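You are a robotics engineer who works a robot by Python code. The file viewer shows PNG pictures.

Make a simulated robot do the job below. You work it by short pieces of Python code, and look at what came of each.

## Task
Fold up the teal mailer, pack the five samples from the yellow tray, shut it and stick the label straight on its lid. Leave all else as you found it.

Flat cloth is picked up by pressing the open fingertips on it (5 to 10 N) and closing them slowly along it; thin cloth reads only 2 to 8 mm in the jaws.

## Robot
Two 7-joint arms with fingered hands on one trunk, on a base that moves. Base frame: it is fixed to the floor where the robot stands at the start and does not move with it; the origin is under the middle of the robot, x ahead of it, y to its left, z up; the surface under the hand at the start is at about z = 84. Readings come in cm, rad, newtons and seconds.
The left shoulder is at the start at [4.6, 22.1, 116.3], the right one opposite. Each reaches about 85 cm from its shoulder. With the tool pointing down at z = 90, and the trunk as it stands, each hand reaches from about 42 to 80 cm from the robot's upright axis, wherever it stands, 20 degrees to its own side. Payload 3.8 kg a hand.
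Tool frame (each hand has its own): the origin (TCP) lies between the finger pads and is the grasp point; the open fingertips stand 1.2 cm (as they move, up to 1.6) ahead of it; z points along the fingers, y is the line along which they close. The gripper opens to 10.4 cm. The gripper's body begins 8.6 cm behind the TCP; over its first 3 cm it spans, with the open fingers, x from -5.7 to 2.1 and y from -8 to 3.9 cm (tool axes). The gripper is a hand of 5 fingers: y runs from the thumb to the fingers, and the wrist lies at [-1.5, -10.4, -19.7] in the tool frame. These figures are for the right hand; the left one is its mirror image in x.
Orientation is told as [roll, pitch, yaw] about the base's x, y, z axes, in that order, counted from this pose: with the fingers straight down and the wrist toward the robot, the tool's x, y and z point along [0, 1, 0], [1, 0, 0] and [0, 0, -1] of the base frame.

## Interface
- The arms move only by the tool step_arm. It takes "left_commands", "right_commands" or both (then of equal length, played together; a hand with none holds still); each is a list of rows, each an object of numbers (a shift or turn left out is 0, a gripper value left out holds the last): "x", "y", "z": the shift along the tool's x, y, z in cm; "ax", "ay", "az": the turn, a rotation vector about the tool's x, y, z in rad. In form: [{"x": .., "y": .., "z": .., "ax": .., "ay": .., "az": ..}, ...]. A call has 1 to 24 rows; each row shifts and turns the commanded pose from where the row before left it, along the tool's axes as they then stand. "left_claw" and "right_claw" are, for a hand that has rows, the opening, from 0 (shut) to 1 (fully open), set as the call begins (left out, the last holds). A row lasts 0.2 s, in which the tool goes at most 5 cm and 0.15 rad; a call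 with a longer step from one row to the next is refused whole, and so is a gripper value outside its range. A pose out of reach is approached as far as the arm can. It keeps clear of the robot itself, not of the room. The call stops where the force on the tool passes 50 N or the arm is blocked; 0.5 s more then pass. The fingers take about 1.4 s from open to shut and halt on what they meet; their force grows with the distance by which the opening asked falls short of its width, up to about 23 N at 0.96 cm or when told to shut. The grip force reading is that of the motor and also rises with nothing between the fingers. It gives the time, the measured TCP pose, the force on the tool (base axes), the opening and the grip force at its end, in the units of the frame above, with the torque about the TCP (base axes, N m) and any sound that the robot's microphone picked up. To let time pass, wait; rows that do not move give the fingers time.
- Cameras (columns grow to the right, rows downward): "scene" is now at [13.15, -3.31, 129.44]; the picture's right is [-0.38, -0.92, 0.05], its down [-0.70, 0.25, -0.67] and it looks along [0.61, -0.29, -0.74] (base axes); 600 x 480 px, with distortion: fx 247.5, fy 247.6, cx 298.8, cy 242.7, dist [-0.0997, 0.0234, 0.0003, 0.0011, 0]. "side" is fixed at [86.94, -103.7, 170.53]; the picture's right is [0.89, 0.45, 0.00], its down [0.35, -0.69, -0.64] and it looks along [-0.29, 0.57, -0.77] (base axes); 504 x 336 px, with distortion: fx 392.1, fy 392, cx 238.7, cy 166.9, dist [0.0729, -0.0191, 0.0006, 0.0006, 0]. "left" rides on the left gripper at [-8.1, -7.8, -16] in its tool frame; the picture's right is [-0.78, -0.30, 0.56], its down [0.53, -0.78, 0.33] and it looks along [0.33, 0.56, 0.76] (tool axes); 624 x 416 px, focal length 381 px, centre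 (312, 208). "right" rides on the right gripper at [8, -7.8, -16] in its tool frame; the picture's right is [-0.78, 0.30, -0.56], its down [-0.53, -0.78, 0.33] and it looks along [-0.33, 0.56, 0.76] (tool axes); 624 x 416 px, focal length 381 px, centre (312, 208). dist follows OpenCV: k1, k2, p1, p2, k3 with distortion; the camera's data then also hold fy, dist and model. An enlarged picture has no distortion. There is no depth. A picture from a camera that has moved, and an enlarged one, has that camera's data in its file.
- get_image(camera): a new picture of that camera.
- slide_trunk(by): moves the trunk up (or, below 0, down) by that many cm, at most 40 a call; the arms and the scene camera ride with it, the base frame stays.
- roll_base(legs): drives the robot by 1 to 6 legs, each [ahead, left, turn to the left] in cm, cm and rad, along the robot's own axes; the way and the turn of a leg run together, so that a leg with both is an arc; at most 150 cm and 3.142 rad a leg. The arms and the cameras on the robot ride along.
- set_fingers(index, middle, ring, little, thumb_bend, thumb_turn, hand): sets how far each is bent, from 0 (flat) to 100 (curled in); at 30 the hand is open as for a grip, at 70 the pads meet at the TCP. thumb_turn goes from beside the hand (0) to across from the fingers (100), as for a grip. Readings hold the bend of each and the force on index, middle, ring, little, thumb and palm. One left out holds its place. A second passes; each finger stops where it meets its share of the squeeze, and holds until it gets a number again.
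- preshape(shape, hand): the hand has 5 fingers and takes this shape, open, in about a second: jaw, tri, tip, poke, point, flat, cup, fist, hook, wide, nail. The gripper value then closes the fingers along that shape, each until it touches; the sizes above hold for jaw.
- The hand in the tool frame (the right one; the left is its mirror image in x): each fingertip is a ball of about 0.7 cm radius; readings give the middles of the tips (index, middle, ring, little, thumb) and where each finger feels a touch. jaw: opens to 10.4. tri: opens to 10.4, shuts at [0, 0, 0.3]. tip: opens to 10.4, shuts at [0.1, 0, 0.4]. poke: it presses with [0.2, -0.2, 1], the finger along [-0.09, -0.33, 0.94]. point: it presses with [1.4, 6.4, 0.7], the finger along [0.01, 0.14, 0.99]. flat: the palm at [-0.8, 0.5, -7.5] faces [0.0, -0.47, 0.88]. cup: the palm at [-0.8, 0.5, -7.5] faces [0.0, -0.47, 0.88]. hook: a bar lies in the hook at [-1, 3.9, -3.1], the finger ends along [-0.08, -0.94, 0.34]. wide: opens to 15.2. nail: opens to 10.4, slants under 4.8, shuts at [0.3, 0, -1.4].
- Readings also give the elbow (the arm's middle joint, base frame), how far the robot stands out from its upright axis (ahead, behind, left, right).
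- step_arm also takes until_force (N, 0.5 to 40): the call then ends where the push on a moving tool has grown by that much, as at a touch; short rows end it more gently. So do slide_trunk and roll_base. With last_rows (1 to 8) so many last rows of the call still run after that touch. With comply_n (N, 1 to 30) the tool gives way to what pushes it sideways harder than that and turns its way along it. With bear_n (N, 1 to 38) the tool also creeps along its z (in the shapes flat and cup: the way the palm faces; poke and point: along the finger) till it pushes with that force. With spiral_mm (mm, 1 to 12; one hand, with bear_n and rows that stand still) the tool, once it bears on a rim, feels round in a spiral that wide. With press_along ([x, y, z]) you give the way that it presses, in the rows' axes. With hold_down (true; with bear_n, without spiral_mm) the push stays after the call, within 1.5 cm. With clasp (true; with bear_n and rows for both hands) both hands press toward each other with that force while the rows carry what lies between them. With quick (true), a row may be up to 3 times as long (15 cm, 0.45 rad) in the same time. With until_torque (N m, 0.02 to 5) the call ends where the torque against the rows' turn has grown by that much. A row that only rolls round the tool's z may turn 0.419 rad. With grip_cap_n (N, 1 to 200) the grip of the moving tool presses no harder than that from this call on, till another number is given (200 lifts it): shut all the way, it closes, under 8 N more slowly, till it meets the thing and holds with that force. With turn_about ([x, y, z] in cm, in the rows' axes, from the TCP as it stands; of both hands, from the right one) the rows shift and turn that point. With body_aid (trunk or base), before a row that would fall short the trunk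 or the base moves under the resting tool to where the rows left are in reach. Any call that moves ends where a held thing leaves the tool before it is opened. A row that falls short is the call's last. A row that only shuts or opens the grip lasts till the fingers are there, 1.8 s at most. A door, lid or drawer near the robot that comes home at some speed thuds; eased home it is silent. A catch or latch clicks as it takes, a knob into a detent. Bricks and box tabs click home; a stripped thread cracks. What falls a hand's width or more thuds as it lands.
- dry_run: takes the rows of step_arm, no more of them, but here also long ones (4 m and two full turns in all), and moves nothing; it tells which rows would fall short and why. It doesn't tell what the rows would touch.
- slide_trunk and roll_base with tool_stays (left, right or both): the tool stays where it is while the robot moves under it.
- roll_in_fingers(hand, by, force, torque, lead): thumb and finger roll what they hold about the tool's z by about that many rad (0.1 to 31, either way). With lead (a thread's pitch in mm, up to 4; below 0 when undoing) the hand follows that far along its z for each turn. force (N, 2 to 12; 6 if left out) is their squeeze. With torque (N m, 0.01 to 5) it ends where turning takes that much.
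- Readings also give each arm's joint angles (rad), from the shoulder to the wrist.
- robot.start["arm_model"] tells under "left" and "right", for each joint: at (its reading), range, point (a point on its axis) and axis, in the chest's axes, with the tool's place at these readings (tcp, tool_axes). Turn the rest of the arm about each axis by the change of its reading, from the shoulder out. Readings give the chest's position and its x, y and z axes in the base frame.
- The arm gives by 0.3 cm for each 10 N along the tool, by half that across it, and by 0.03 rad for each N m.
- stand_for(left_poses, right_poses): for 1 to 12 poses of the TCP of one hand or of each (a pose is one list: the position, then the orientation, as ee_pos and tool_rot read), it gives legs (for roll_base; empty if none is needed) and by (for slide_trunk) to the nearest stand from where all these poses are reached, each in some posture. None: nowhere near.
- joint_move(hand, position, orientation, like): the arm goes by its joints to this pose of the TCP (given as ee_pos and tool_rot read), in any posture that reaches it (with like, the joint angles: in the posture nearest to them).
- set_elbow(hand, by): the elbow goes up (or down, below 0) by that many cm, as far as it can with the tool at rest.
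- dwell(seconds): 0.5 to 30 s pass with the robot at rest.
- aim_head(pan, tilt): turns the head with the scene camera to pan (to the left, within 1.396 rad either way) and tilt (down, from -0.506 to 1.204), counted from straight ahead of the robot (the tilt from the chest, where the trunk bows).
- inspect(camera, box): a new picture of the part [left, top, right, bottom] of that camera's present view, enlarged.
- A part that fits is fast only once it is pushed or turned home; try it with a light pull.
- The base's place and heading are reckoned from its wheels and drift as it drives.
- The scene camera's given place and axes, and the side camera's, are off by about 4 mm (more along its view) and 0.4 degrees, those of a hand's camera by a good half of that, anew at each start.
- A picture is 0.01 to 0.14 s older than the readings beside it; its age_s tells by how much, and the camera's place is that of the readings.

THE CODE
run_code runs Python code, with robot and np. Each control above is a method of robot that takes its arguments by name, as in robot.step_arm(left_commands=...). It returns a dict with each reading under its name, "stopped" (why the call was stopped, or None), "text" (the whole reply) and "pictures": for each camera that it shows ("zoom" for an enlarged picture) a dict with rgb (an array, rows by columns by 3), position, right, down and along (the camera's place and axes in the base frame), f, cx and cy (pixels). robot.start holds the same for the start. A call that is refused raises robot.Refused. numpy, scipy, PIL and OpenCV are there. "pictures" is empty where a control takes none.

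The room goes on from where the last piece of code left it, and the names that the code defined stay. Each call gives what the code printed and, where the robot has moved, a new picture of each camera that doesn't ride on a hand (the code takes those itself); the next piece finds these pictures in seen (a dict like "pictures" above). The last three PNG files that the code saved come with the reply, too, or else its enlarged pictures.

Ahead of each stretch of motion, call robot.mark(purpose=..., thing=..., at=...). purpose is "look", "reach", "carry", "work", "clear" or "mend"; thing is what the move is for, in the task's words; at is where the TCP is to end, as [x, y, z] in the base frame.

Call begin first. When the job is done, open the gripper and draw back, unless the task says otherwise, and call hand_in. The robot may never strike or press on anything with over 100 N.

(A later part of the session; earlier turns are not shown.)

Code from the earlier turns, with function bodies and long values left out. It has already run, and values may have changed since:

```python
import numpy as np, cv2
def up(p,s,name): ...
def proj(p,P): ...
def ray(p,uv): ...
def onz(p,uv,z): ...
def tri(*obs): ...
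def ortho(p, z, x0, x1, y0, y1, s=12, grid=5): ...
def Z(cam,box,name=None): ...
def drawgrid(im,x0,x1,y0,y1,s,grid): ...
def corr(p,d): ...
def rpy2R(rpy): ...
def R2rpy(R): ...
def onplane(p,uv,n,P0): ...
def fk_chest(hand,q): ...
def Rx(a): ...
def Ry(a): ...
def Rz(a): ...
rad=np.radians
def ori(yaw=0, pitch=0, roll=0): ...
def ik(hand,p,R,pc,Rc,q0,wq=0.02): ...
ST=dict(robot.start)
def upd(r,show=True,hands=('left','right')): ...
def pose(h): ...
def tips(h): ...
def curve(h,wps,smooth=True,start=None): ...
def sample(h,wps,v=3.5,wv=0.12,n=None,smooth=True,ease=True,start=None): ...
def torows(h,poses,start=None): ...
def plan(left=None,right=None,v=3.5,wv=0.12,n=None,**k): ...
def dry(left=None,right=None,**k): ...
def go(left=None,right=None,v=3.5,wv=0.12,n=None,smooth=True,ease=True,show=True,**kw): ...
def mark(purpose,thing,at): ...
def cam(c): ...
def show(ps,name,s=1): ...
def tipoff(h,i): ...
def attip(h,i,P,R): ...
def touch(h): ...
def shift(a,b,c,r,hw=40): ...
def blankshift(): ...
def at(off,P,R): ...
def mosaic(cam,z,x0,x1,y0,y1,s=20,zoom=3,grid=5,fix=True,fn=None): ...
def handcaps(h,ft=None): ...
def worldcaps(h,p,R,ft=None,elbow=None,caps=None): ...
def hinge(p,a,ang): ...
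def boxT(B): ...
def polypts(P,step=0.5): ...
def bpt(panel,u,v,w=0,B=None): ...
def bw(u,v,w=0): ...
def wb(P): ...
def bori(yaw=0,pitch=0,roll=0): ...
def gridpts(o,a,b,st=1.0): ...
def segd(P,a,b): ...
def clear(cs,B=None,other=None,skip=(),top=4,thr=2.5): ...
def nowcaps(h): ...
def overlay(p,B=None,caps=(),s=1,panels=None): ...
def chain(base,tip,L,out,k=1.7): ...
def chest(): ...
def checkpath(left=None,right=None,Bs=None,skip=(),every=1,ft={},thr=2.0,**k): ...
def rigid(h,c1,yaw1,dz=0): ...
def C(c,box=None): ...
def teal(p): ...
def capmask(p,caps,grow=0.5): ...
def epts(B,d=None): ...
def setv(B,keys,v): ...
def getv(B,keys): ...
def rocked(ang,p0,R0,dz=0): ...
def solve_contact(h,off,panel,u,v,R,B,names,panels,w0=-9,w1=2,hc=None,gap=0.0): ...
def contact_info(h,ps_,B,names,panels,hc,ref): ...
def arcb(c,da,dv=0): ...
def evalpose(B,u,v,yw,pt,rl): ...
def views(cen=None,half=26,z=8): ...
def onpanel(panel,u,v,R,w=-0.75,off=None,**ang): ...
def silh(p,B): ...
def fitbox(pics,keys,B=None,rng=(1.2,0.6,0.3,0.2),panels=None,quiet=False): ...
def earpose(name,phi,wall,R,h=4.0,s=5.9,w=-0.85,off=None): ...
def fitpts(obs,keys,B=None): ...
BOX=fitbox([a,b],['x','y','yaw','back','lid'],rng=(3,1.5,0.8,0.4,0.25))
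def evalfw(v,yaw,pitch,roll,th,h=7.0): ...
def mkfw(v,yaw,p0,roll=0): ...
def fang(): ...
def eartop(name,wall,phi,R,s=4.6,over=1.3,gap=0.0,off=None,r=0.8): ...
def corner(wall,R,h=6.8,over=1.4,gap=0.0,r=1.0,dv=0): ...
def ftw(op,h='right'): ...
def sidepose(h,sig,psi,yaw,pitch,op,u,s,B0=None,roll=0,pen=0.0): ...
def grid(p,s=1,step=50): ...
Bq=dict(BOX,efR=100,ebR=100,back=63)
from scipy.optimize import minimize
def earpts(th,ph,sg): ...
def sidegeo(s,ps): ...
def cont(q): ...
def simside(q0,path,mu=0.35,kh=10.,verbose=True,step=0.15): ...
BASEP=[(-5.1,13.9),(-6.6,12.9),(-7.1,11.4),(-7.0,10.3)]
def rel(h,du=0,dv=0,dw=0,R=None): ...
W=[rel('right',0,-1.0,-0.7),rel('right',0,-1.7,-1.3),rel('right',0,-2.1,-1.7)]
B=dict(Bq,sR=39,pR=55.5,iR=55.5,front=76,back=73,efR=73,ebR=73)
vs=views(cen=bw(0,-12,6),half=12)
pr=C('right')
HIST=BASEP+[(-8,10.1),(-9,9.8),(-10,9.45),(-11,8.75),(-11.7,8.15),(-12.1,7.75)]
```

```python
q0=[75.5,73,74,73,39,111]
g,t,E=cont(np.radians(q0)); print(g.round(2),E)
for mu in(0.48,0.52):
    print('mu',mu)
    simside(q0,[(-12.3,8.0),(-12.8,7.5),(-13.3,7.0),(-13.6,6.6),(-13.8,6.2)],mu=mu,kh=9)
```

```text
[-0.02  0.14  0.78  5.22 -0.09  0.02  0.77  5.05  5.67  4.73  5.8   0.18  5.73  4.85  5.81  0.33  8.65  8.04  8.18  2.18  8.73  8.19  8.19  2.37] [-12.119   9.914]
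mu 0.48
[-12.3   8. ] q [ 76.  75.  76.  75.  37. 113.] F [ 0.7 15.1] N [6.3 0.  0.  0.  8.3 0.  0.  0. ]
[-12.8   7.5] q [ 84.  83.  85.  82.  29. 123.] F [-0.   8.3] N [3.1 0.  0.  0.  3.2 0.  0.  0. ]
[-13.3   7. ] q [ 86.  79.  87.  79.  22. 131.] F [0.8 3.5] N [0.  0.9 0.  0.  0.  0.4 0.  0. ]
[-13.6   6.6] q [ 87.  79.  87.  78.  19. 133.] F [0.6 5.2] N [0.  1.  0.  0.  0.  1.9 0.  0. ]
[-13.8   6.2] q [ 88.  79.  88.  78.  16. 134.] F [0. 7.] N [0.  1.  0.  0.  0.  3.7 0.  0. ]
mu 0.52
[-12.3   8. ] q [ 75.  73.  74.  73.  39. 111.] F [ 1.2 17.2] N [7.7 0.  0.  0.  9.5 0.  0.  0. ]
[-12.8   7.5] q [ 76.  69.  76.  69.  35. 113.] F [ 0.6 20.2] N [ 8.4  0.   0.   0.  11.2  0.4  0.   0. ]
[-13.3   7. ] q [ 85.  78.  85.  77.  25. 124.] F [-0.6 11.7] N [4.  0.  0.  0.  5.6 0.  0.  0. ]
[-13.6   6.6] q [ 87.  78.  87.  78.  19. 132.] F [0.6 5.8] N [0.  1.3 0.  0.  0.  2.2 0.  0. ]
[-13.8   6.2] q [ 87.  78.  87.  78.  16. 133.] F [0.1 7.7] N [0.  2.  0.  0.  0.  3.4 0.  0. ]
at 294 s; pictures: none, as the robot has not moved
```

```python
for mu in(0.48,0.54):
    print('mu',mu)
    o=simside(q0,[(-12.1,7.9),(-12,9.0),(-10,9.0),(-8,8.9),(-6.2,8.7),(-5.2,8.6),(-6.2,8.0),(-7.2,8.1),(-8.2,8.1),(-9.2,7.9),(-10.2,7.7),(-11,7.4)],mu=mu,kh=9)
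```

```text
mu 0.48
[-12.1   7.9] q [ 75.  75.  74.  75.  40. 111.] F [ 1.  17.6] N [ 7.6  0.   0.   0.  10.3  0.   0.   0. ]
[-12.   9.] q [ 75.  76.  74.  76.  40. 111.] F [0.3 7.7] N [2.4 0.  0.  0.  4.7 0.  0.  0. ]
[-10.   9.] q [ 74.  95.  74.  96.  51. 111.] F [0.1 4.7] N [1.5 0.  0.  0.  2.7 0.  0.  0. ]
[-8.   8.9] q [ 75. 107.  75. 108.  64. 108.] F [-0.8  2.6] N [1.  0.  0.  0.  1.2 0.  0.  0. ]
[-6.2  8.7] q [ 75. 111.  75. 111.  76. 101.] F [-0.9  2.3] N [1.2 0.  0.  0.  1.4 0.  0.  0. ]
[-5.2  8.6] q [ 75. 111.  75. 111.  82.  97.] F [-1.   1.8] N [1.1 0.  0.  0.  1.3 0.  0.  0. ]
[-6.2  8. ] q [ 75. 107.  75. 107.  80.  98.] F [4.5 8.3] N [9.1 0.  0.  0.  9.5 0.  0.  0. ]
[-7.2  8.1] q [74. 98. 74. 98. 75. 99.] F [ 6.  11.6] N [12.6  0.   0.   0.  13.3  0.   0.   0. ]
[-8.2  8.1] q [ 74.  89.  73.  89.  69. 100.] F [ 6.9 15.3] N [16.2  0.   0.   0.  17.1  0.   0.   0. ]
[-9.2  7.9] q [ 74.  81.  74.  82.  64. 101.] F [ 8.7 19.4] N [20.   0.   0.   0.  21.1  0.   0.   0. ]
[-10.2   7.7] q [ 75.  81.  75.  81.  62. 103.] F [14.7 21.1] N [17.1  0.   0.   0.  20.9  0.   0.   0. ]
[-11.    7.4] q [ 79.  80.  78.  79.  52. 109.] F [ 9.5 20.9] N [11.6  0.   0.   0.  16.4  0.   0.   0. ]
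mu 0.54
[-12.1   7.9] q [ 75.  74.  74.  75.  40. 111.] F [ 0.9 18. ] N [ 8.8  0.   0.   0.  10.   0.   0.   0. ]
[-12.   9.] q [ 75.  75.  74.  75.  40. 111.] F [0.3 8.3] N [3.2 0.  0.  0.  4.6 0.  0.  0. ]
[-10.   9.] q [ 74.  95.  73.  95.  52. 110.] F [0.3 5.4] N [1.9 0.  0.  0.  3.1 0.  0.  0. ]
[-8.   8.9] q [ 75. 108.  75. 109.  64. 108.] F [-0.8  2.6] N [1.  0.  0.  0.  1.1 0.  0.  0. ]
[-6.2  8.7] q [ 75. 112.  75. 113.  76. 101.] F [-1.   2.3] N [1.2 0.  0.  0.  1.3 0.  0.  0. ]
[-5.2  8.6] q [ 75. 112.  75. 113.  82.  97.] F [-1.2  1.9] N [1.1 0.  0.  0.  1.3 0.  0.  0. ]
[-6.2  8. ] q [ 74. 108.  74. 109.  80.  98.] F [4.6 8.4] N [8.8 0.  0.  0.  9.3 0.  0.  0. ]
[-7.2  8.1] q [ 73.  99.  73. 100.  75.  99.] F [ 6.1 11.8] N [12.2  0.   0.   0.  13.   0.   0.   0. ]
[-8.2  8.1] q [ 73.  90.  73.  91.  69. 100.] F [ 7.  15.5] N [15.8  0.   0.   0.  16.7  0.   0.   0. ]
[-9.2  7.9] q [ 73.  82.  73.  82.  64. 101.] F [ 7.6 20.2] N [20.1  0.   0.   0.  21.3  0.   0.   0. ]
[-10.2   7.7] q [ 74.  80.  73.  80.  62. 101.] F [14.5 22.5] N [18.4  0.   0.   0.  22.7  0.   0.   0. ]
[-11.    7.4] q [ 75.  79.  74.  78.  57. 104.] F [14.7 24.8] N [16.1  0.   0.   0.  21.3  0.   0.   0. ]
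at 294 s; pictures: none, as the robot has not moved
```

```python
for mu in(0.48,0.54):
    print('mu',mu)
    o=simside(q0,[(-12.1,7.9),(-12,9.7),(-10,9.8),(-8,9.8),(-6.2,9.7),(-5.0,9.5),(-4.4,9.4),(-4.6,8.4),(-5.4,8.1),(-6.2,7.9),(-7,7.7),(-7.8,7.5),(-8.4,7.3)],mu=mu,kh=9)
```

```text
mu 0.48
[-12.1   7.9] q [ 75.  75.  74.  75.  40. 111.] F [ 1.  17.6] N [ 7.6  0.   0.   0.  10.3  0.   0.   0. ]
[-12.    9.7] q [ 75.  76.  74.  76.  40. 111.] F [0.1 1.8] N [0.1 0.  0.  0.  0.1 0.  0.  0. ]
[-10.    9.8] q [ 74.  85.  74.  85.  52. 107.] F [-0.3  1.8] N [0.4 0.  0.  0.  0.5 0.  0.  0. ]
[-8.   9.8] q [ 74.  90.  74.  90.  65. 101.] F [-0.4  1.6] N [0.6 0.  0.  0.  0.7 0.  0.  0. ]
[-6.2  9.7] q [74. 93. 74. 93. 77. 94.] F [-0.7  1.2] N [0.7 0.  0.  0.  0.8 0.  0.  0. ]
[-5.   9.5] q [74. 98. 74. 98. 84. 90.] F [-1.1  1. ] N [0.9 0.  0.  0.  1.  0.  0.  0. ]
[-4.4  9.4] q [ 74. 101.  74. 102.  88.  87.] F [-1.4  0.9] N [1.  0.  0.  0.  1.2 0.  0.  0. ]
[-4.6  8.4] q [ 74. 103.  74. 103.  89.  90.] F [1.8 5.1] N [11.6  0.   0.   0.  12.1  0.   0.   0. ]
[-5.4  8.1] q [74. 98. 74. 98. 85. 93.] F [4.7 8.1] N [19.2  0.   0.   0.  20.1  0.   0.   0. ]
[-6.2  7.9] q [74. 91. 74. 92. 81. 96.] F [ 6.3 11. ] N [26.5  0.   0.   0.  27.6  0.   0.   0. ]
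[-7.   7.7] q [74. 86. 74. 86. 78. 98.] F [ 9.1 13.4] N [32.1  0.   0.   0.  33.5  0.   0.   0. ]
[-7.8  7.5] q [74. 86. 74. 86. 78. 99.] F [15.9 14.4] N [34.2  0.   0.   0.  35.7  0.   0.   0. ]
[-8.4  7.3] q [ 74.  85.  74.  86.  78. 100.] F [21.1 15.3] N [36.5  0.   0.   0.  38.2  0.   0.   0. ]
mu 0.54
[-12.1   7.9] q [ 75.  74.  74.  75.  40. 111.] F [ 0.9 18. ] N [ 8.8  0.   0.   0.  10.   0.   0.   0. ]
[-12.    9.7] q [ 75.  75.  74.  75.  40. 111.] F [0.  2.2] N [0.1 0.  0.  0.  0.7 0.  0.  0. ]
[-10.    9.8] q [ 74.  86.  73.  86.  52. 107.] F [-0.3  1.8] N [0.4 0.  0.  0.  0.5 0.  0.  0. ]
[-8.   9.8] q [ 74.  91.  73.  92.  65. 101.] F [-0.5  1.6] N [0.5 0.  0.  0.  0.7 0.  0.  0. ]
[-6.2  9.7] q [74. 94. 73. 95. 77. 94.] F [-0.7  1.2] N [0.6 0.  0.  0.  0.8 0.  0.  0. ]
[-5.   9.5] q [ 74.  99.  73. 100.  84.  90.] F [-1.2  1. ] N [0.7 0.  0.  0.  1.1 0.  0.  0. ]
[-4.4  9.4] q [ 74. 103.  73. 104.  88.  87.] F [-1.5  0.9] N [0.9 0.  0.  0.  1.1 0.  0.  0. ]
[-4.6  8.4] q [ 74. 104.  74. 105.  89.  89.] F [2.  5.4] N [11.   0.   0.   0.  11.8  0.   0.   0. ]
[-5.4  8.1] q [ 73. 100.  73. 100.  86.  92.] F [5.1 8.6] N [18.5  0.   0.   0.  19.7  0.   0.   0. ]
[-6.2  7.9] q [73. 93. 73. 94. 82. 94.] F [ 6.9 11.8] N [25.6  0.   0.   0.  27.3  0.   0.   0. ]
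[-7.   7.7] q [73. 87. 73. 87. 78. 97.] F [ 8.3 15. ] N [32.5  0.   0.   0.  34.6  0.   0.   0. ]
[-7.8  7.5] q [73. 85. 73. 86. 77. 98.] F [14.3 16.5] N [35.   0.   0.   0.  37.3  0.   0.   0. ]
[-8.4  7.3] q [73. 85. 73. 85. 76. 99.] F [19.4 17.7] N [37.1  0.   0.   0.  39.7  0.   0.   0. ]
at 294 s; pictures: none, as the robot has not moved
```

```python
def sim2(q0,path,mu=0.5,kv=12.,kw=9.,step=0.12,verbose=True):
    # path items: (v, w) position target or (v, None, F) constant downward force
    q=np.radians(q0).astype(float); KC=150.; FR=np.array([1.8,.5,1.8,.5,1.2,.8]); N=np.zeros(24); cur=sidegeo(q[4],q[5])[-1].copy(); psm=max(q[5],rad(111)); Fc=None
    for tg in path:
        Ft=tg[2] if len(tg)>2 else None; tv=np.array([tg[0],cur[1] if Ft is not None else tg[1]],float)
        n=max(3,int(np.linalg.norm(tv-cur)/step)); c0=cur.copy()
        for i in range(n):
            cur=c0+(tv-c0)*(i+1)/n; qp=q.copy(); g0,t0,E0=cont(qp)
            if Ft is not None: cur[1]=max(E0[1]-Ft/kw,(prevw if i or Fc else E0[1]-0.2)-0.25)
            prevw=cur[1]; Fc=Ft
            for it in range(8):
                def En(x):
                    g,t,E=cont(x); pen=np.maximum(-g,0)
                    sp=12*(x[5]-psm) if x[5]>psm else 12*(x[5]-psm)+0.5*(12/(0.5*psm))*(x[5]-psm)**2
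                    return 7.5*(x[0]-rad(66))**2+2.5*(x[1]-rad(72))**2+7.5*(x[2]-rad(73))**2+7.5*np.sin(x[2])+2.5*(x[3]-rad(66))**2+5*(x[4]-rad(50))**2+sp+FR@np.sqrt((x-qp)**2+1e-7)+0.5*KC*pen@pen+mu*N@np.sqrt(((t-t0)**2).sum(1)+1e-5)+0.5*kv*(E[0]-cur[0])**2+0.5*kw*(E[1]-cur[1])**2
                q=minimize(En,q,method='BFGS',options=dict(maxiter=40,gtol=1e-3)).x
                Nn=KC*np.maximum(-cont(q)[0],0); dn=np.abs(Nn-N).max(); N=0.4*N+0.6*Nn
                if dn<0.06: break
            psm=max(psm,q[5])
        g,t,E=cont(q)
        if verbose: print(tg,'q',np.degrees(q).round(0),'E',E.round(1),'F',(np.array([kv,kw])*(E-cur)).round(1),'d',t[[0,4],1].round(1),'Nb',N[[11,15]].round(1))
    return np.degrees(q)
for mu in(0.5,):
    print('finish'); sim2(q0,[(-12.1,7.8),(-12.4,7.7),(-12.7,7.6),(-13,7.5)],mu=mu)
    for F in(8,14):
        print('second',F); sim2(q0,[(-12,9.7),(-10,9.8),(-8,9.8),(-8,None,F),(-9,None,F),(-9.7,None,F),(-10.4,None,F),(-11,None,F),(-11.6,None,F)],mu=mu)
```

```text
finish
(-12.1, 7.8) q [ 75.  74.  74.  75.  39. 111.] E [-12.    9.9] F [ 1.  18.7] d [5.9 5.9] Nb [0. 0.]
(-12.4, 7.7) q [ 75.  72.  75.  72.  38. 112.] E [-12.3   9.8] F [ 1.1 19.3] d [6. 6.] Nb [0. 0.]
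(-12.7, 7.6) q [ 79.  75.  79.  75.  33. 116.] E [-12.7   9.3] F [ 0.2 15.3] d [6.7 6.7] Nb [0. 0.]
(-13, 7.5) q [ 84.  80.  85.  79.  28. 123.] E [-13.    8.4] F [-0.1  8.3] d [7.6 7.5] Nb [0. 0.]
second 8
(-12, 9.7) q [ 74.  74.  74.  74.  40. 110.] E [-12.  10.] F [-0.  3.] d [5.8 5.8] Nb [0. 0.]
(-10, 9.8) q [ 73.  87.  73.  87.  52. 107.] E [-10.  10.] F [-0.3  1.9] d [5.1 5.2] Nb [0. 0.]
(-8, 9.8) q [ 73.  92.  73.  93.  65. 101.] E [-8. 10.] F [-0.5  1.6] d [3.7 3.8] Nb [0. 0.]
(-8, None, 8) q [ 73.  94.  73.  95.  66. 102.] E [-7.8  9.8] F [2.  7.2] d [3.7 3.8] Nb [0. 0.]
(-9, None, 8) q [ 73.  85.  73.  86.  61. 102.] E [-8.8 10.2] F [2.7 8.4] d [3.7 3.8] Nb [0. 0.]
(-9.7, None, 8) q [ 74.  79.  73.  79.  57. 103.] E [-9.5 10.4] F [2.5 8.3] d [3.8 3.8] Nb [0.1 0. ]
(-10.4, None, 8) q [ 75.  77.  75.  77.  52. 105.] E [-10.2  10.3] F [3.  7.7] d [4.3 4.3] Nb [0.4 1.3]
(-11, None, 8) q [ 76.  76.  76.  76.  48. 107.] E [-10.8  10.2] F [2.3 7.6] d [4.8 4.8] Nb [0.3 1. ]
(-11.6, None, 8) q [ 77.  75.  77.  75.  43. 110.] E [-11.5  10. ] F [1.8 7.5] d [5.3 5.3] Nb [0.2 0.8]
second 14
(-12, 9.7) q [ 74.  74.  74.  74.  40. 110.] E [-12.  10.] F [-0.  3.] d [5.8 5.8] Nb [0. 0.]
(-10, 9.8) q [ 73.  87.  73.  87.  52. 107.] E [-10.  10.] F [-0.3  1.9] d [5.1 5.2] Nb [0. 0.]
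(-8, 9.8) q [ 73.  92.  73.  93.  65. 101.] E [-8. 10.] F [-0.5  1.6] d [3.7 3.8] Nb [0. 0.]
(-8, None, 14) q [ 73.  94.  73.  95.  66. 102.] E [-7.8  9.8] F [2.  7.2] d [3.7 3.8] Nb [0. 0.]
(-9, None, 14) q [ 73.  87.  73.  87.  62. 103.] E [-8.6 10. ] F [ 5.1 14.5] d [3.7 3.8] Nb [0. 0.]
(-9.7, None, 14) q [ 74.  80.  73.  80.  57. 103.] E [-9.3 10.3] F [ 4.2 14.4] d [3.8 3.8] Nb [0. 0.]
(-10.4, None, 14) q [ 75.  78.  74.  77.  54. 105.] E [-9.9 10.3] F [ 5.9 13.7] d [4.1 4.1] Nb [1.4 2.6]
(-11, None, 14) q [ 76.  77.  76.  76.  49. 108.] E [-10.6  10.1] F [ 4.5 13.5] d [4.7 4.7] Nb [1.1 2.3]
(-11.6, None, 14) q [ 78.  76.  77.  75.  44. 111.] E [-11.3   9.8] F [ 3.1 13.4] d [5.3 5.3] Nb [0.9 1.8]
at 294 s; pictures: none, as the robot has not moved
```

```python
for mu in(0.49,0.53):
    print(mu); sim2(q0,[(-12.1,7.7),(-12.65,7.9),(-12.95,7.9),(-13.25,7.8)],mu=mu)
W=[rel('right',0,-0.6,0.2)]
r=go(right=W,n=4,ease=False); print(touch('right'),[wb(t).round(1) for t in tips('right')],ST['left_finger forces'])
vs=views(cen=bw(0,-12,6),half=13)
B=dict(Bq,sR=34,pR=58,iR=58,front=79,back=77,efR=75,ebR=75)
show([overlay(vs[0],B),overlay(vs[1],B)],'a.png',1.3); show(vs,'b.png',1.3)
```

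```text
0.49
(-12.1, 7.7) q [ 75.  75.  74.  75.  39. 111.] E [-12.    9.9] F [ 1.1 19.4] d [5.9 6. ] Nb [0. 0.]
(-12.65, 7.9) q [ 80.  77.  79.  77.  33. 117.] E [-12.6   9.2] F [ 0.2 11.5] d [6.8 6.8] Nb [0. 0.]
(-12.95, 7.9) q [ 82.  78.  82.  78.  30. 120.] E [-12.9   8.8] F [0.1 8. ] d [7.3 7.3] Nb [0. 0.]
(-13.25, 7.8) q [ 83.  78.  84.  78.  27. 122.] E [-13.2   8.5] F [0.2 6.5] d [7.6 7.6] Nb [0. 0.]
0.53
(-12.1, 7.7) q [ 75.  74.  74.  75.  40. 111.] E [-12.    9.9] F [ 1.  19.6] d [5.9 5.9] Nb [0. 0.]
(-12.65, 7.9) q [ 76.  70.  75.  70.  36. 112.] E [-12.6   9.9] F [ 1.  17.6] d [6. 6.] Nb [0.1 0. ]
(-12.95, 7.9) q [ 77.  69.  77.  69.  33. 113.] E [-12.9   9.7] F [ 0.6 15.9] d [6.3 6.2] Nb [0.2 1. ]
(-13.25, 7.8) q [ 79.  69.  78.  69.  30. 116.] E [-13.3   9.4] F [-0.2 14.2] d [6.7 6.6] Nb [0.  0.8]
t 294.9 stopped: None {'left_still pressing with': 25, 'left_touch': [[-1.06, 3.16, 1.16], [0.79, 2.98, 1.24], None, None, [-0.44, -3.4, 1.24]], 'right_touch': [[1.01, 8.88, -2.54], None, [-3.38, 8.56, -2.63], None, None], "right joints allow a turn about the tool's z of": [0.873, -1.92]}
  right [24.12, -25.32, 87.02] [ -0.8 -32.9  85. ] F [-0.4, 0.0, 14.9] w 16.64 ff [7.2, 0.0, 7.3, 0.0, 0.1, 0.0] elb [ -8. -52. 103.]
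{0: ([23.61, -19.17, 93.96], [-0.07, -0.82, -0.59]), 2: ([27.95, -19.9, 93.92], [-0.11, -0.96, -0.14])} [array([ -5. , -11.9,  10.2]), array([ -2.9, -11.3,   9.7]), array([ -0.6, -12. ,   9.7]), array([  1.3, -14.3,   9.8]), array([ -3.9, -26.6,  -0.5])] [4.6, 10.1, 0.1, 0.1, 9.6, 0.0]
at 295 s; pictures: scene, side, a.png, b.png
```

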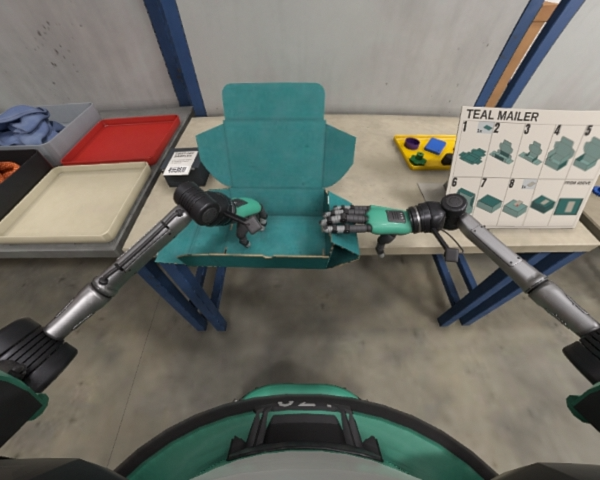

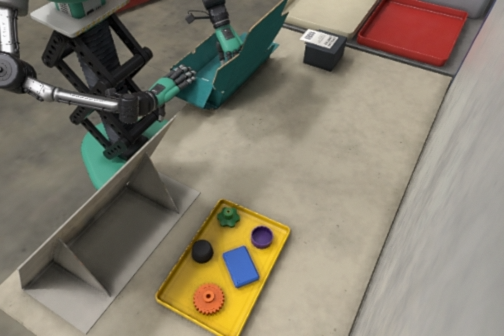

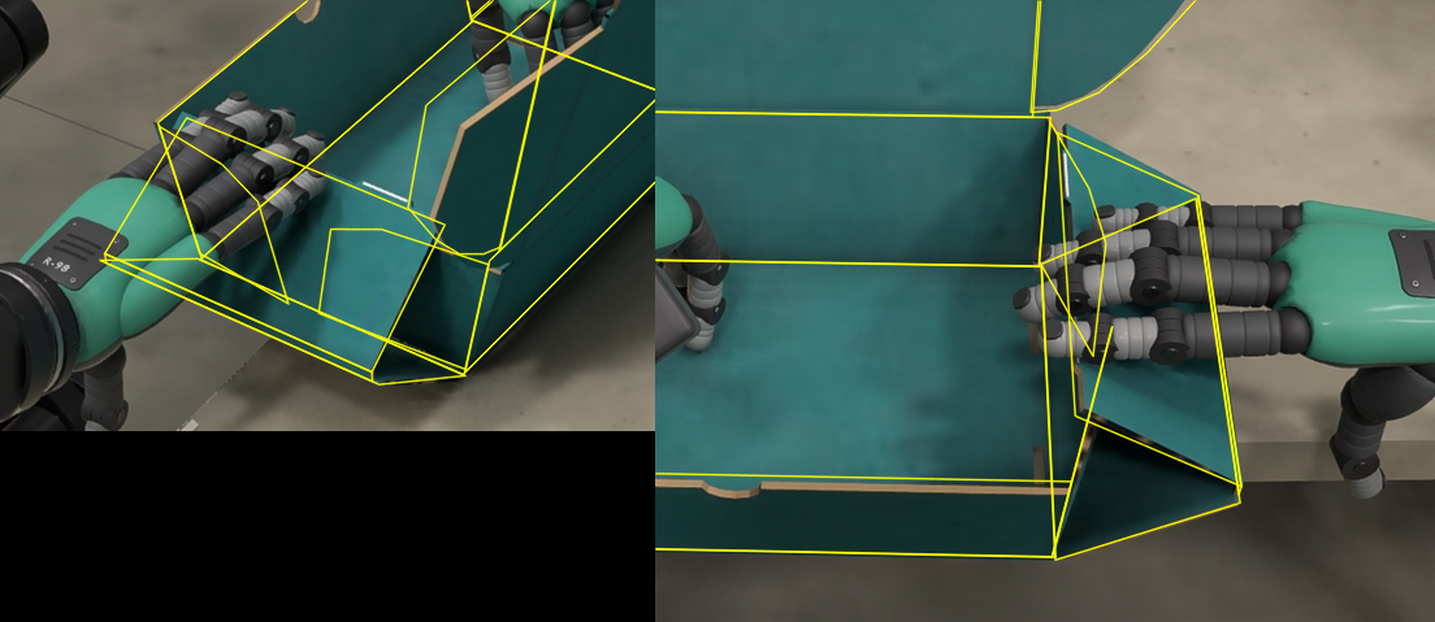

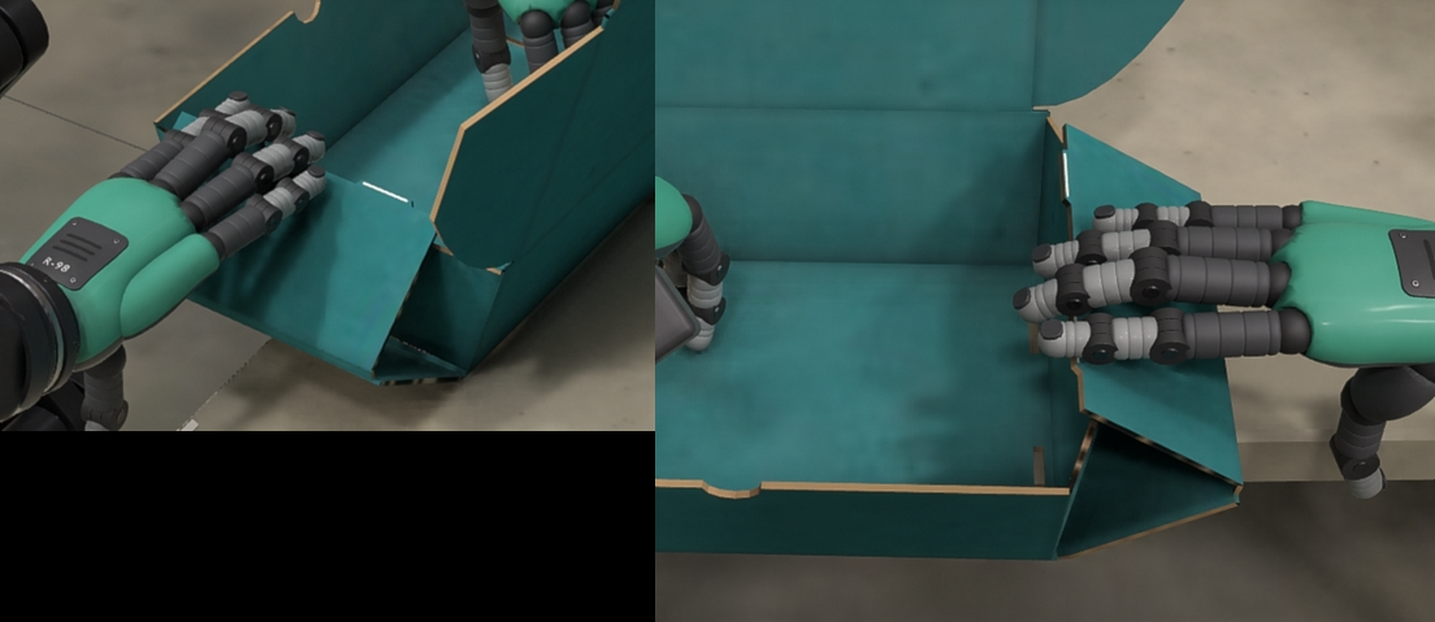

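```python
q1=[77,71,75.5,71,34.5,113]; print(cont(np.radians(q1))[0].round(2),cont(np.radians(q1))[2])
for mu in(0.54,0.58):
    print('mu',mu,'outward'); sim2(q1,[(-12.8,8.1),(-13.2,7.9),(-13.6,7.7),(-14,7.5),(-14.4,7.2)],mu=mu)
print('inward pressing'); sim2(q1,[(-12.8,8.1),(-12,7.9),(-11,7.7),(-10,7.5),(-9,7.3),(-8,7.1),(-7,6.9)],mu=0.54)
```

```text
[ 0.01  0.15  0.82  5.12 -0.06  0.02  0.8   4.96  5.98  4.95  6.14  0.09  6.04  5.07  6.16  0.25  8.55  7.87  8.15  1.97  8.64  8.02  8.17  2.16] [-12.731   9.698]
mu 0.54 outward
(-12.8, 8.1) q [ 76.  71.  76.  71.  34. 113.] E [-12.8   9.7] F [ 0.4 14.3] d [6.3 6.3] Nb [0. 0.]
(-13.2, 7.9) q [ 77.  69.  77.  69.  31. 115.] E [-13.2   9.5] F [-0.1 14.2] d [6.6 6.6] Nb [0. 0.]
(-13.6, 7.7) q [ 80.  72.  81.  71.  25. 120.] E [-13.6   8.8] F [-0.5 10.2] d [7.5 7.3] Nb [0. 0.]
(-14, 7.5) q [ 81.  76.  83.  74.  19. 127.] E [-14.    7.9] F [0.5 3.7] d [8.5 8.3] Nb [0. 0.]
(-14.4, 7.2) q [ 81.  76.  83.  74.  15. 128.] E [-14.4   7.6] F [0.3 3.9] d [9.  8.8] Nb [0. 0.]
mu 0.58 outward
(-12.8, 8.1) q [ 76.  71.  76.  71.  34. 113.] E [-12.8   9.7] F [ 0.5 14.4] d [6.3 6.3] Nb [0. 0.]
(-13.2, 7.9) q [ 77.  68.  77.  68.  31. 114.] E [-13.2   9.6] F [ 0.1 15.4] d [6.4 6.4] Nb [0. 0.]
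(-13.6, 7.7) q [ 79.  67.  79.  67.  28. 116.] E [-13.6   9.3] F [-0.3 14.5] d [6.8 6.8] Nb [0.6 1.2]
(-14, 7.5) q [ 81.  67.  81.  66.  23. 119.] E [-14.1   8.9] F [-1.1 12.4] d [7.4 7.3] Nb [0.  0.5]
(-14.4, 7.2) q [ 82.  75.  85.  71.  15. 128.] E [-14.4   7.7] F [0.4 4.3] d [8.8 8.5] Nb [0. 0.]
inward pressing
(-12.8, 8.1) q [ 76.  71.  76.  71.  34. 113.] E [-12.8   9.7] F [ 0.4 14.3] d [6.3 6.3] Nb [0. 0.]
(-12, 7.9) q [ 75.  80.  75.  79.  39. 113.] E [-12.    9.6] F [ 0.6 15.6] d [6.4 6.4] Nb [0. 0.]
(-11, 7.7) q [ 75.  91.  74.  91.  46. 113.] E [-10.8   9.5] F [ 2.  15.8] d [6.4 6.4] Nb [0. 0.]
(-10, 7.5) q [ 75. 102.  75. 102.  52. 113.] E [-9.8  9.2] F [ 3.  15.1] d [6.5 6.4] Nb [0. 0.]
(-9, 7.3) q [ 78. 113.  78. 113.  59. 113.] E [-8.7  8.8] F [ 3.3 13.4] d [6.5 6.5] Nb [0. 0.]
(-8, 7.1) q [ 81. 124.  81. 124.  65. 113.] E [-7.8  8.3] F [ 2.6 11. ] d [6.5 6.5] Nb [0. 0.]
(-7, 6.9) q [ 86. 136.  86. 136.  71. 113.] E [-7.   7.8] F [0.2 8.3] d [6.5 6.5] Nb [0. 0.]
at 295 s; pictures: none, as the robot has not moved
```

```python
def edgeat(s,ps): return tuple(sidegeo(rad(s),rad(ps))[-1].round(2))
for mu in(0.5,0.56):
    print('mu',mu); sim2(q1,[(-12.8,8.1),(-11,7.8),(-9,7.4),(-8,7.2),(-7.2,7.0),(-7.0,7.6),(-6,7.7),(-5,7.6),(-4.4,7.3),edgeat(89,106),edgeat(89,116),edgeat(89,130)],mu=mu)
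```

```text
mu 0.5
(-12.8, 8.1) q [ 76.  73.  77.  73.  33. 115.] E [-12.8   9.5] F [ 0.1 12.8] d [6.6 6.6] Nb [0. 0.]
(-11, 7.8) q [ 77.  95.  77.  94.  44. 116.] E [-10.9   9.1] F [ 1.1 12. ] d [6.9 6.9] Nb [0. 0.]
(-9, 7.4) q [ 81. 117.  81. 116.  57. 116.] E [-8.9  8.5] F [1.4 9.8] d [6.9 6.9] Nb [0. 0.]
(-8, 7.2) q [ 84. 126.  84. 126.  63. 116.] E [-8.1  8.1] F [-1.3  8.4] d [6.9 6.9] Nb [0. 0.]
(-7.2, 7.0) q [ 87. 134.  88. 133.  68. 115.] E [-7.4  7.8] F [-2.2  7.1] d [6.8 6.8] Nb [0. 0.]
(-7.0, 7.6) q [ 86. 117.  85.  87.  71. 113.] E [-7.   7.8] F [-0.1  2.1] d [5.1 2.4] Nb [0.  0.1]
(-6, 7.7) q [ 81.  87.  81.  87.  78. 107.] E [-6.   7.8] F [0.  1.2] d [1.4 1.4] Nb [0.1 0.2]
(-5, 7.6) q [ 78.  89.  79.  89.  85. 102.] E [-5.   7.7] F [-0.1  1. ] d [0.5 0.5] Nb [0.2 0.3]
(-4.4, 7.3) q [ 77.  90.  78.  90.  89. 100.] E [-4.4  7.4] F [-0.2  1. ] d [-0.1 -0.1] Nb [0.2 0.3]
(np.float64(-4.57), np.float64(6.55)) q [ 77.  90.  77.  90.  89. 105.] E [-4.5  6.7] F [0.4 1.2] d [-0.1 -0.1] Nb [0.2 0.3]
(np.float64(-5.03), np.float64(5.17)) q [ 77.  90.  77.  90.  89. 115.] E [-5.   5.3] F [0.8 1.4] d [-0.1 -0.1] Nb [0.4 0.4]
(np.float64(-6.05), np.float64(3.41)) q [ 78.  90.  78.  90.  89. 129.] E [-6.   3.5] F [1.1 1.1] d [-0.1 -0.1] Nb [0.5 0.5]
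mu 0.56
(-12.8, 8.1) q [ 76.  71.  76.  71.  34. 113.] E [-12.8   9.7] F [ 0.5 14.4] d [6.3 6.3] Nb [0. 0.]
(-11, 7.8) q [ 74.  91.  74.  90.  46. 113.] E [-10.8   9.5] F [ 1.8 15.2] d [6.4 6.4] Nb [0. 0.]
(-9, 7.4) q [ 77. 113.  77. 113.  59. 113.] E [-8.7  8.8] F [ 3.1 12.9] d [6.4 6.4] Nb [0. 0.]
(-8, 7.2) q [ 81. 124.  81. 124.  65. 113.] E [-7.8  8.4] F [ 2.3 10.5] d [6.5 6.4] Nb [0. 0.]
(-7.2, 7.0) q [ 84. 133.  84. 133.  70. 112.] E [-7.1  8. ] F [0.8 8.6] d [6.5 6.4] Nb [0. 0.]
(-7.0, 7.6) q [ 84. 131.  84. 129.  70. 112.] E [-7.1  8. ] F [-0.9  3.7] d [6.3 6.1] Nb [0. 0.]
(-6, 7.7) q [ 83. 103.  81.  87.  78. 107.] E [-6.   7.9] F [-0.1  1.5] d [2.8 1.4] Nb [0.  0.2]
(-5, 7.6) q [ 78.  89.  78.  89.  85. 102.] E [-5.   7.7] F [-0.1  1.1] d [0.5 0.5] Nb [0.2 0.3]
(-4.4, 7.3) q [ 77.  90.  78.  90.  89. 100.] E [-4.4  7.4] F [-0.1  1. ] d [-0.1 -0.1] Nb [0.2 0.3]
(np.float64(-4.57), np.float64(6.55)) q [ 77.  90.  77.  90.  89. 105.] E [-4.5  6.7] F [0.4 1.3] d [-0.1 -0.1] Nb [0.2 0.2]
(np.float64(-5.03), np.float64(5.17)) q [ 77.  90.  77.  90.  89. 115.] E [-5.   5.3] F [0.8 1.4] d [-0.1 -0.1] Nb [0.4 0.4]
(np.float64(-6.05), np.float64(3.41)) q [ 78.  90.  78.  90.  89. 129.] E [-6.   3.5] F [1.1 1.1] d [-0.1 -0.1] Nb [0.5 0.5]
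at 295 s; pictures: none, as the robot has not moved
```

```python
def cont(q):
    P=np.vstack([earpts(q[0],q[1],-1),earpts(q[2],q[3],1)]); A,d1,B_,C_,d3,E=sidegeo(q[4],q[5]); X=P[:,1:]
    n3=np.array([d3[1],-d3[0]]); n1=np.array([d1[1],-d1[0]]); d2=(C_-B_)/0.58; n2=np.array([d2[1],-d2[0]])
    g3=(X-C_)@n3-0.11; g2=(X-B_)@n2-0.11
    g=np.r_[np.minimum(g3,g2),(X-A)@n1-0.22,P[:,2]-0.0]
    t=np.vstack([np.c_[P[:,0],(X-C_)@d3],np.c_[P[:,0],(X-A)@d1],P[:,:2]])
    act=np.r_[(np.abs(P[:,0])<8.2)&(t[:8,1]<8.0),np.abs(P[:,0])<8.6,np.ones(8,bool)]
    return np.where(act,g,1.0),t,E
for mu in(0.52,0.57):
    print('mu',mu); sim2(q1,[(-12.8,8.1),(-11,7.8),(-9,7.4),(-8,7.2),(-7.0,6.9),(-6.6,6.7),(-6.7,7.4),(-6.2,7.1),(-6.0,6.3),(-6.0,5.2),(-6.4,3.9),(-7.4,2.5),(-9,1.2),(-11,0.5)],mu=mu)
```

```text
mu 0.52
(-12.8, 8.1) q [ 76.  71.  76.  71.  34. 113.] E [-12.8   9.7] F [ 0.3 14.2] d [6.4 6.4] Nb [0. 0.]
(-11, 7.8) q [ 75.  92.  75.  92.  45. 114.] E [-10.9   9.4] F [ 1.6 14. ] d [6.6 6.6] Nb [0. 0.]
(-9, 7.4) q [ 79. 114.  79. 114.  58. 114.] E [-8.8  8.7] F [ 2.5 11.7] d [6.6 6.6] Nb [0. 0.]
(-8, 7.2) q [ 82. 125.  82. 125.  65. 114.] E [-7.9  8.2] F [1.5 9.4] d [6.6 6.6] Nb [0. 0.]
(-7.0, 6.9) q [ 88. 136.  88. 136.  70. 114.] E [-7.   7.7] F [-0.6  7.4] d [6.6 6.6] Nb [0. 0.]
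(-6.6, 6.7) q [ 90. 141.  90. 141.  73. 113.] E [-6.7  7.5] F [-1.6  7.2] d [6.6 6.6] Nb [0. 0.]
(-6.7, 7.4) q [ 87. 127.  84.  87.  73. 112.] E [-6.7  7.7] F [0.1 2.5] d [5.6 2.1] Nb [0.  0.2]
(-6.2, 7.1) q [ 88. 128.  83.  88.  76. 111.] E [-6.2  7.4] F [-0.4  3. ] d [5.2 1.6] Nb [0.  0.2]
(-6.0, 6.3) q [ 91. 134.  82.  88.  80. 111.] E [-5.8  7. ] F [2.1 6.2] d [5.2 1.2] Nb [0.  0.3]
(-6.0, 5.2) q [ 93. 138.  82.  88.  82. 112.] E [-5.6  6.6] F [ 4.6 12.8] d [5.2 0.9] Nb [0.  0.2]
(-6.4, 3.9) q [ 94. 138.  82.  88.  82. 114.] E [-5.6  6.4] F [ 9.1 22.6] d [5.2 0.9] Nb [0.  0.5]
(-7.4, 2.5) q [ 94. 138.  82.  88.  82. 115.] E [-5.7  6.2] F [20.5 33.4] d [5.2 0.9] Nb [0.  1.2]
(-9, 1.2) q [ 94. 138.  82.  88.  82. 117.] E [-5.8  6. ] F [38.9 43.3] d [5.2 0.9] Nb [0.  2.3]
(-11, 0.5) q [ 95. 138.  82.  88.  82. 118.] E [-5.8  5.9] F [62.  48.2] d [5.2 0.9] Nb [0.  3.8]
mu 0.57
(-12.8, 8.1) q [ 76.  71.  76.  71.  34. 113.] E [-12.8   9.7] F [ 0.5 14.4] d [6.3 6.3] Nb [0. 0.]
(-11, 7.8) q [ 74.  90.  74.  90.  46. 113.] E [-10.8   9.5] F [ 1.8 15.3] d [6.4 6.4] Nb [0. 0.]
(-9, 7.4) q [ 77. 113.  77. 112.  59. 113.] E [-8.7  8.8] F [ 3.2 13. ] d [6.4 6.4] Nb [0. 0.]
(-8, 7.2) q [ 81. 124.  80. 124.  65. 113.] E [-7.8  8.4] F [ 2.4 10.6] d [6.4 6.4] Nb [0. 0.]
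(-7.0, 6.9) q [ 86. 135.  85. 135.  71. 112.] E [-7.   7.9] F [0.5 8.6] d [6.4 6.4] Nb [0. 0.]
(-6.6, 6.7) q [ 88. 140.  88. 140.  74. 112.] E [-6.6  7.6] F [-0.4  8.2] d [6.4 6.4] Nb [0. 0.]
(-6.7, 7.4) q [ 86. 134.  86. 129.  73. 111.] E [-6.7  7.8] F [-0.6  3.9] d [6.1 5.8] Nb [0. 0.]
(-6.2, 7.1) q [ 87. 136.  87. 129.  76. 110.] E [-6.3  7.6] F [-1.5  4.8] d [5.8 5.4] Nb [0. 0.]
(-6.0, 6.3) q [ 90. 142.  89. 135.  79. 110.] E [-5.9  7.3] F [0.9 8.7] d [5.8 5.4] Nb [0. 0.]
(-6.0, 5.2) q [ 94. 148.  92. 141.  81. 111.] E [-5.6  6.9] F [ 4.7 15.3] d [5.8 5.4] Nb [0. 0.]
(-6.4, 3.9) q [ 95. 148.  93. 141.  82. 111.] E [-5.6  6.8] F [ 9.5 26. ] d [5.8 5.4] Nb [0. 0.]
(-7.4, 2.5) q [ 95. 149.  94. 141.  82. 112.] E [-5.6  6.7] F [21.2 37.4] d [5.8 5.4] Nb [0. 0.]
(-9, 1.2) q [ 95. 148.  94. 141.  81. 113.] E [-5.7  6.5] F [39.8 48. ] d [5.8 5.4] Nb [0. 0.]
(-11, 0.5) q [ 95. 148.  94. 141.  81. 114.] E [-5.8  6.5] F [62.9 53.9] d [5.9 5.5] Nb [0. 0.]
at 295 s; pictures: none, as the robot has not moved
```

```python
W=[rel('right',0,1.8,-0.3),rel('right',0,3.8,-0.7),rel('right',0,4.8,-0.9),rel('right',0,5.8,-1.2)]
mark('work','right inner wall of the teal mailer',W[-1][0])
r=go(right=W,v=0.9); print(touch('right'),[wb(t).round(1) for t in tips('right')],ST['left_finger forces'])
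vs=views(cen=bw(0,-9,6),half=15)
B=dict(Bq,sR=71,pR=56,iR=56,front=86,back=85,efR=135,ebR=135)
show([overlay(vs[0],B),overlay(vs[1],B)],'a.png',1.3); show(vs,'b.png',1.3)
pr=C('right'); pl=C('left'); show([pr,pl],'c.png',1.15)
```

```text
t 297.0 stopped: None {'left_still pressing with': 25, 'left_touch': [[-1.05, 3.15, 1.19], [0.89, 2.89, 1.15], None, None, [-0.43, -3.42, 1.12]], 'right_touch': [[1.15, 8.47, -2.47], None, None, [-5.3, 7.36, -3.25], None], "right joints allow a turn about the tool's z of": [0.698, -2.094]}
  right [24.81, -19.73, 85.43] [ -0.3 -32.5  84.3] F [0.6, -0.6, 12.7] w 16.2 ff [7.7, 0.0, 0.0, 4.3, 0.1, 0.0] elb [ -6. -50. 102.]
  off target right [ 0.11 -0.18 -0.39]
{0: ([24.23, -13.82, 92.06], [-0.07, -0.91, -0.08]), 3: ([30.51, -15.83, 92.15], [0.02, -0.02, -0.37])} [array([-5. , -6.4,  7.8]), array([-2.7, -5.6,  8. ]), array([-0.5, -6.3,  8.4]), array([ 1.5, -8.7,  8.2]), array([ -3.8, -21. ,  -2.1])] [9.9, 7.7, 0.0, 0.1, 7.5, 0.0]
at 297 s; pictures: scene, side, a.png, b.png, c.png
```

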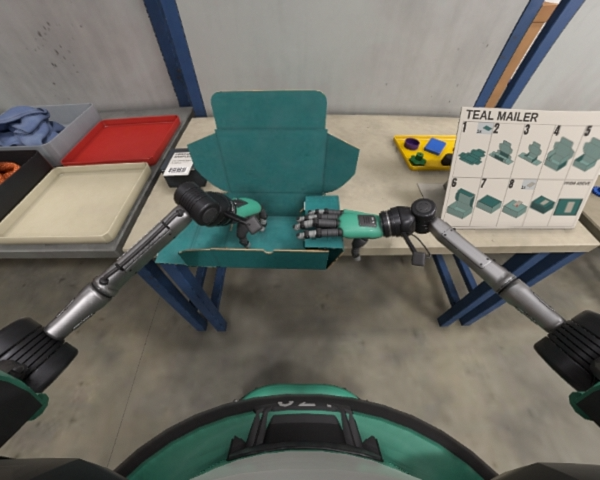

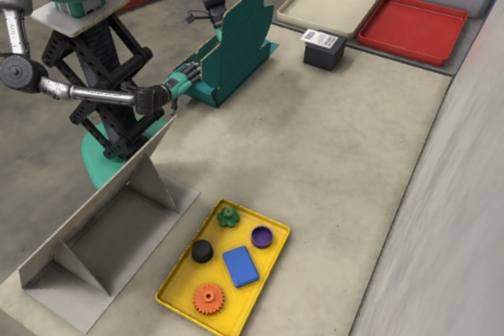

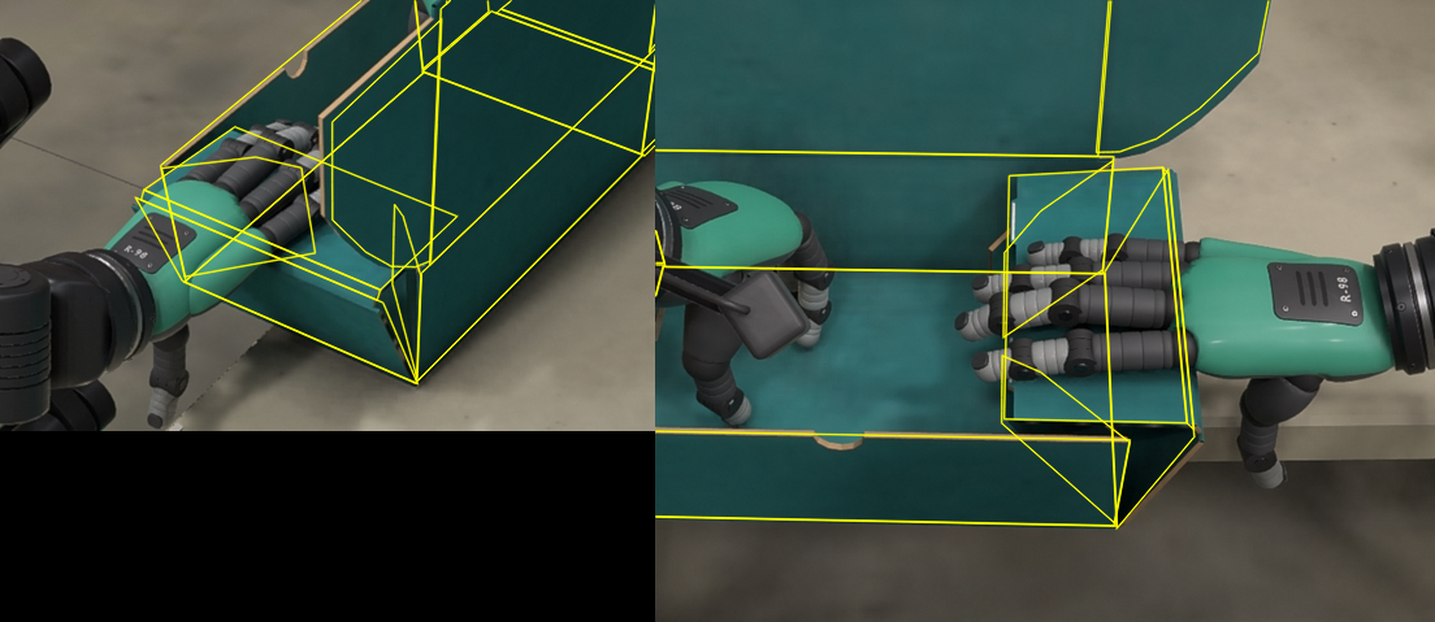

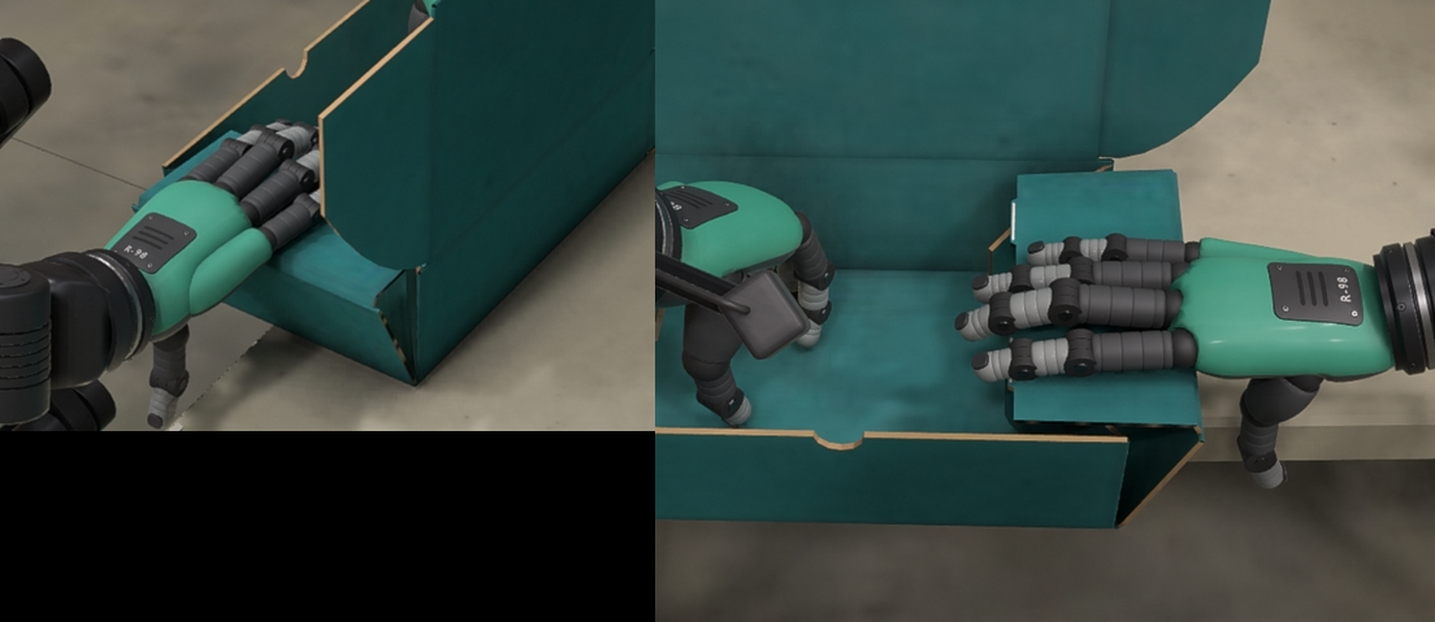

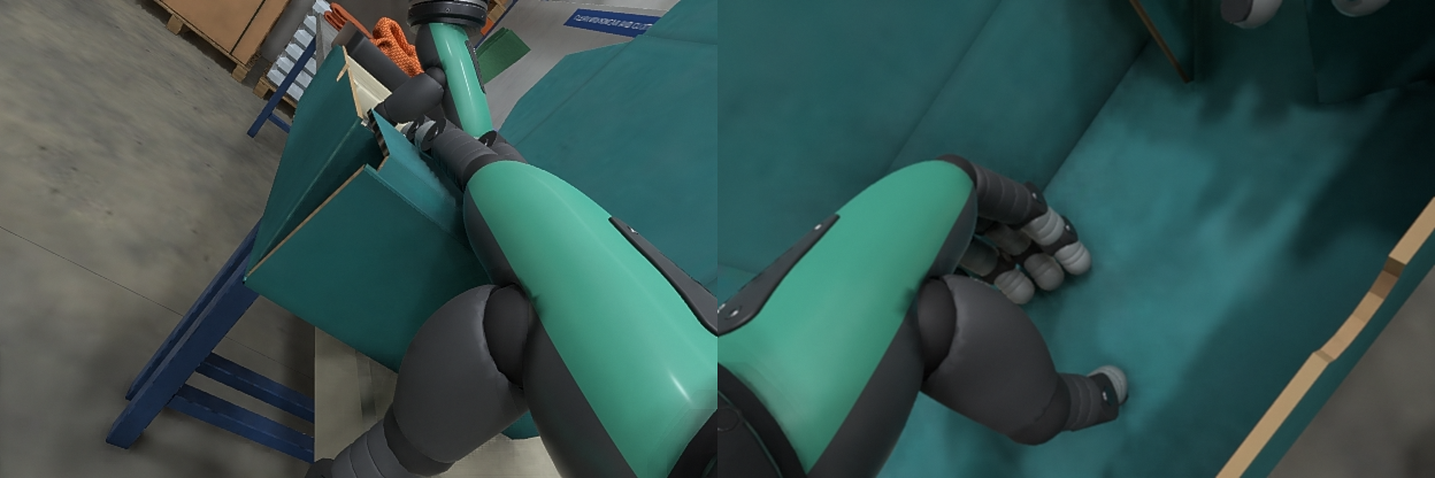

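```python
BOX.update(sR=69.5,pR=57,iR=57,front=85.5,back=86.5,efR=138,ebR=140)
vs=views(cen=bw(0,12,8),half=16)
show([overlay(vs[0]),overlay(vs[1])],'a.png',1.3)
vs=views(cen=bw(0,0,10),half=26)
show([overlay(vs[0]),overlay(vs[1])],'b.png',1.3)
```

```text
at 297 s; pictures: a.png, b.png
```

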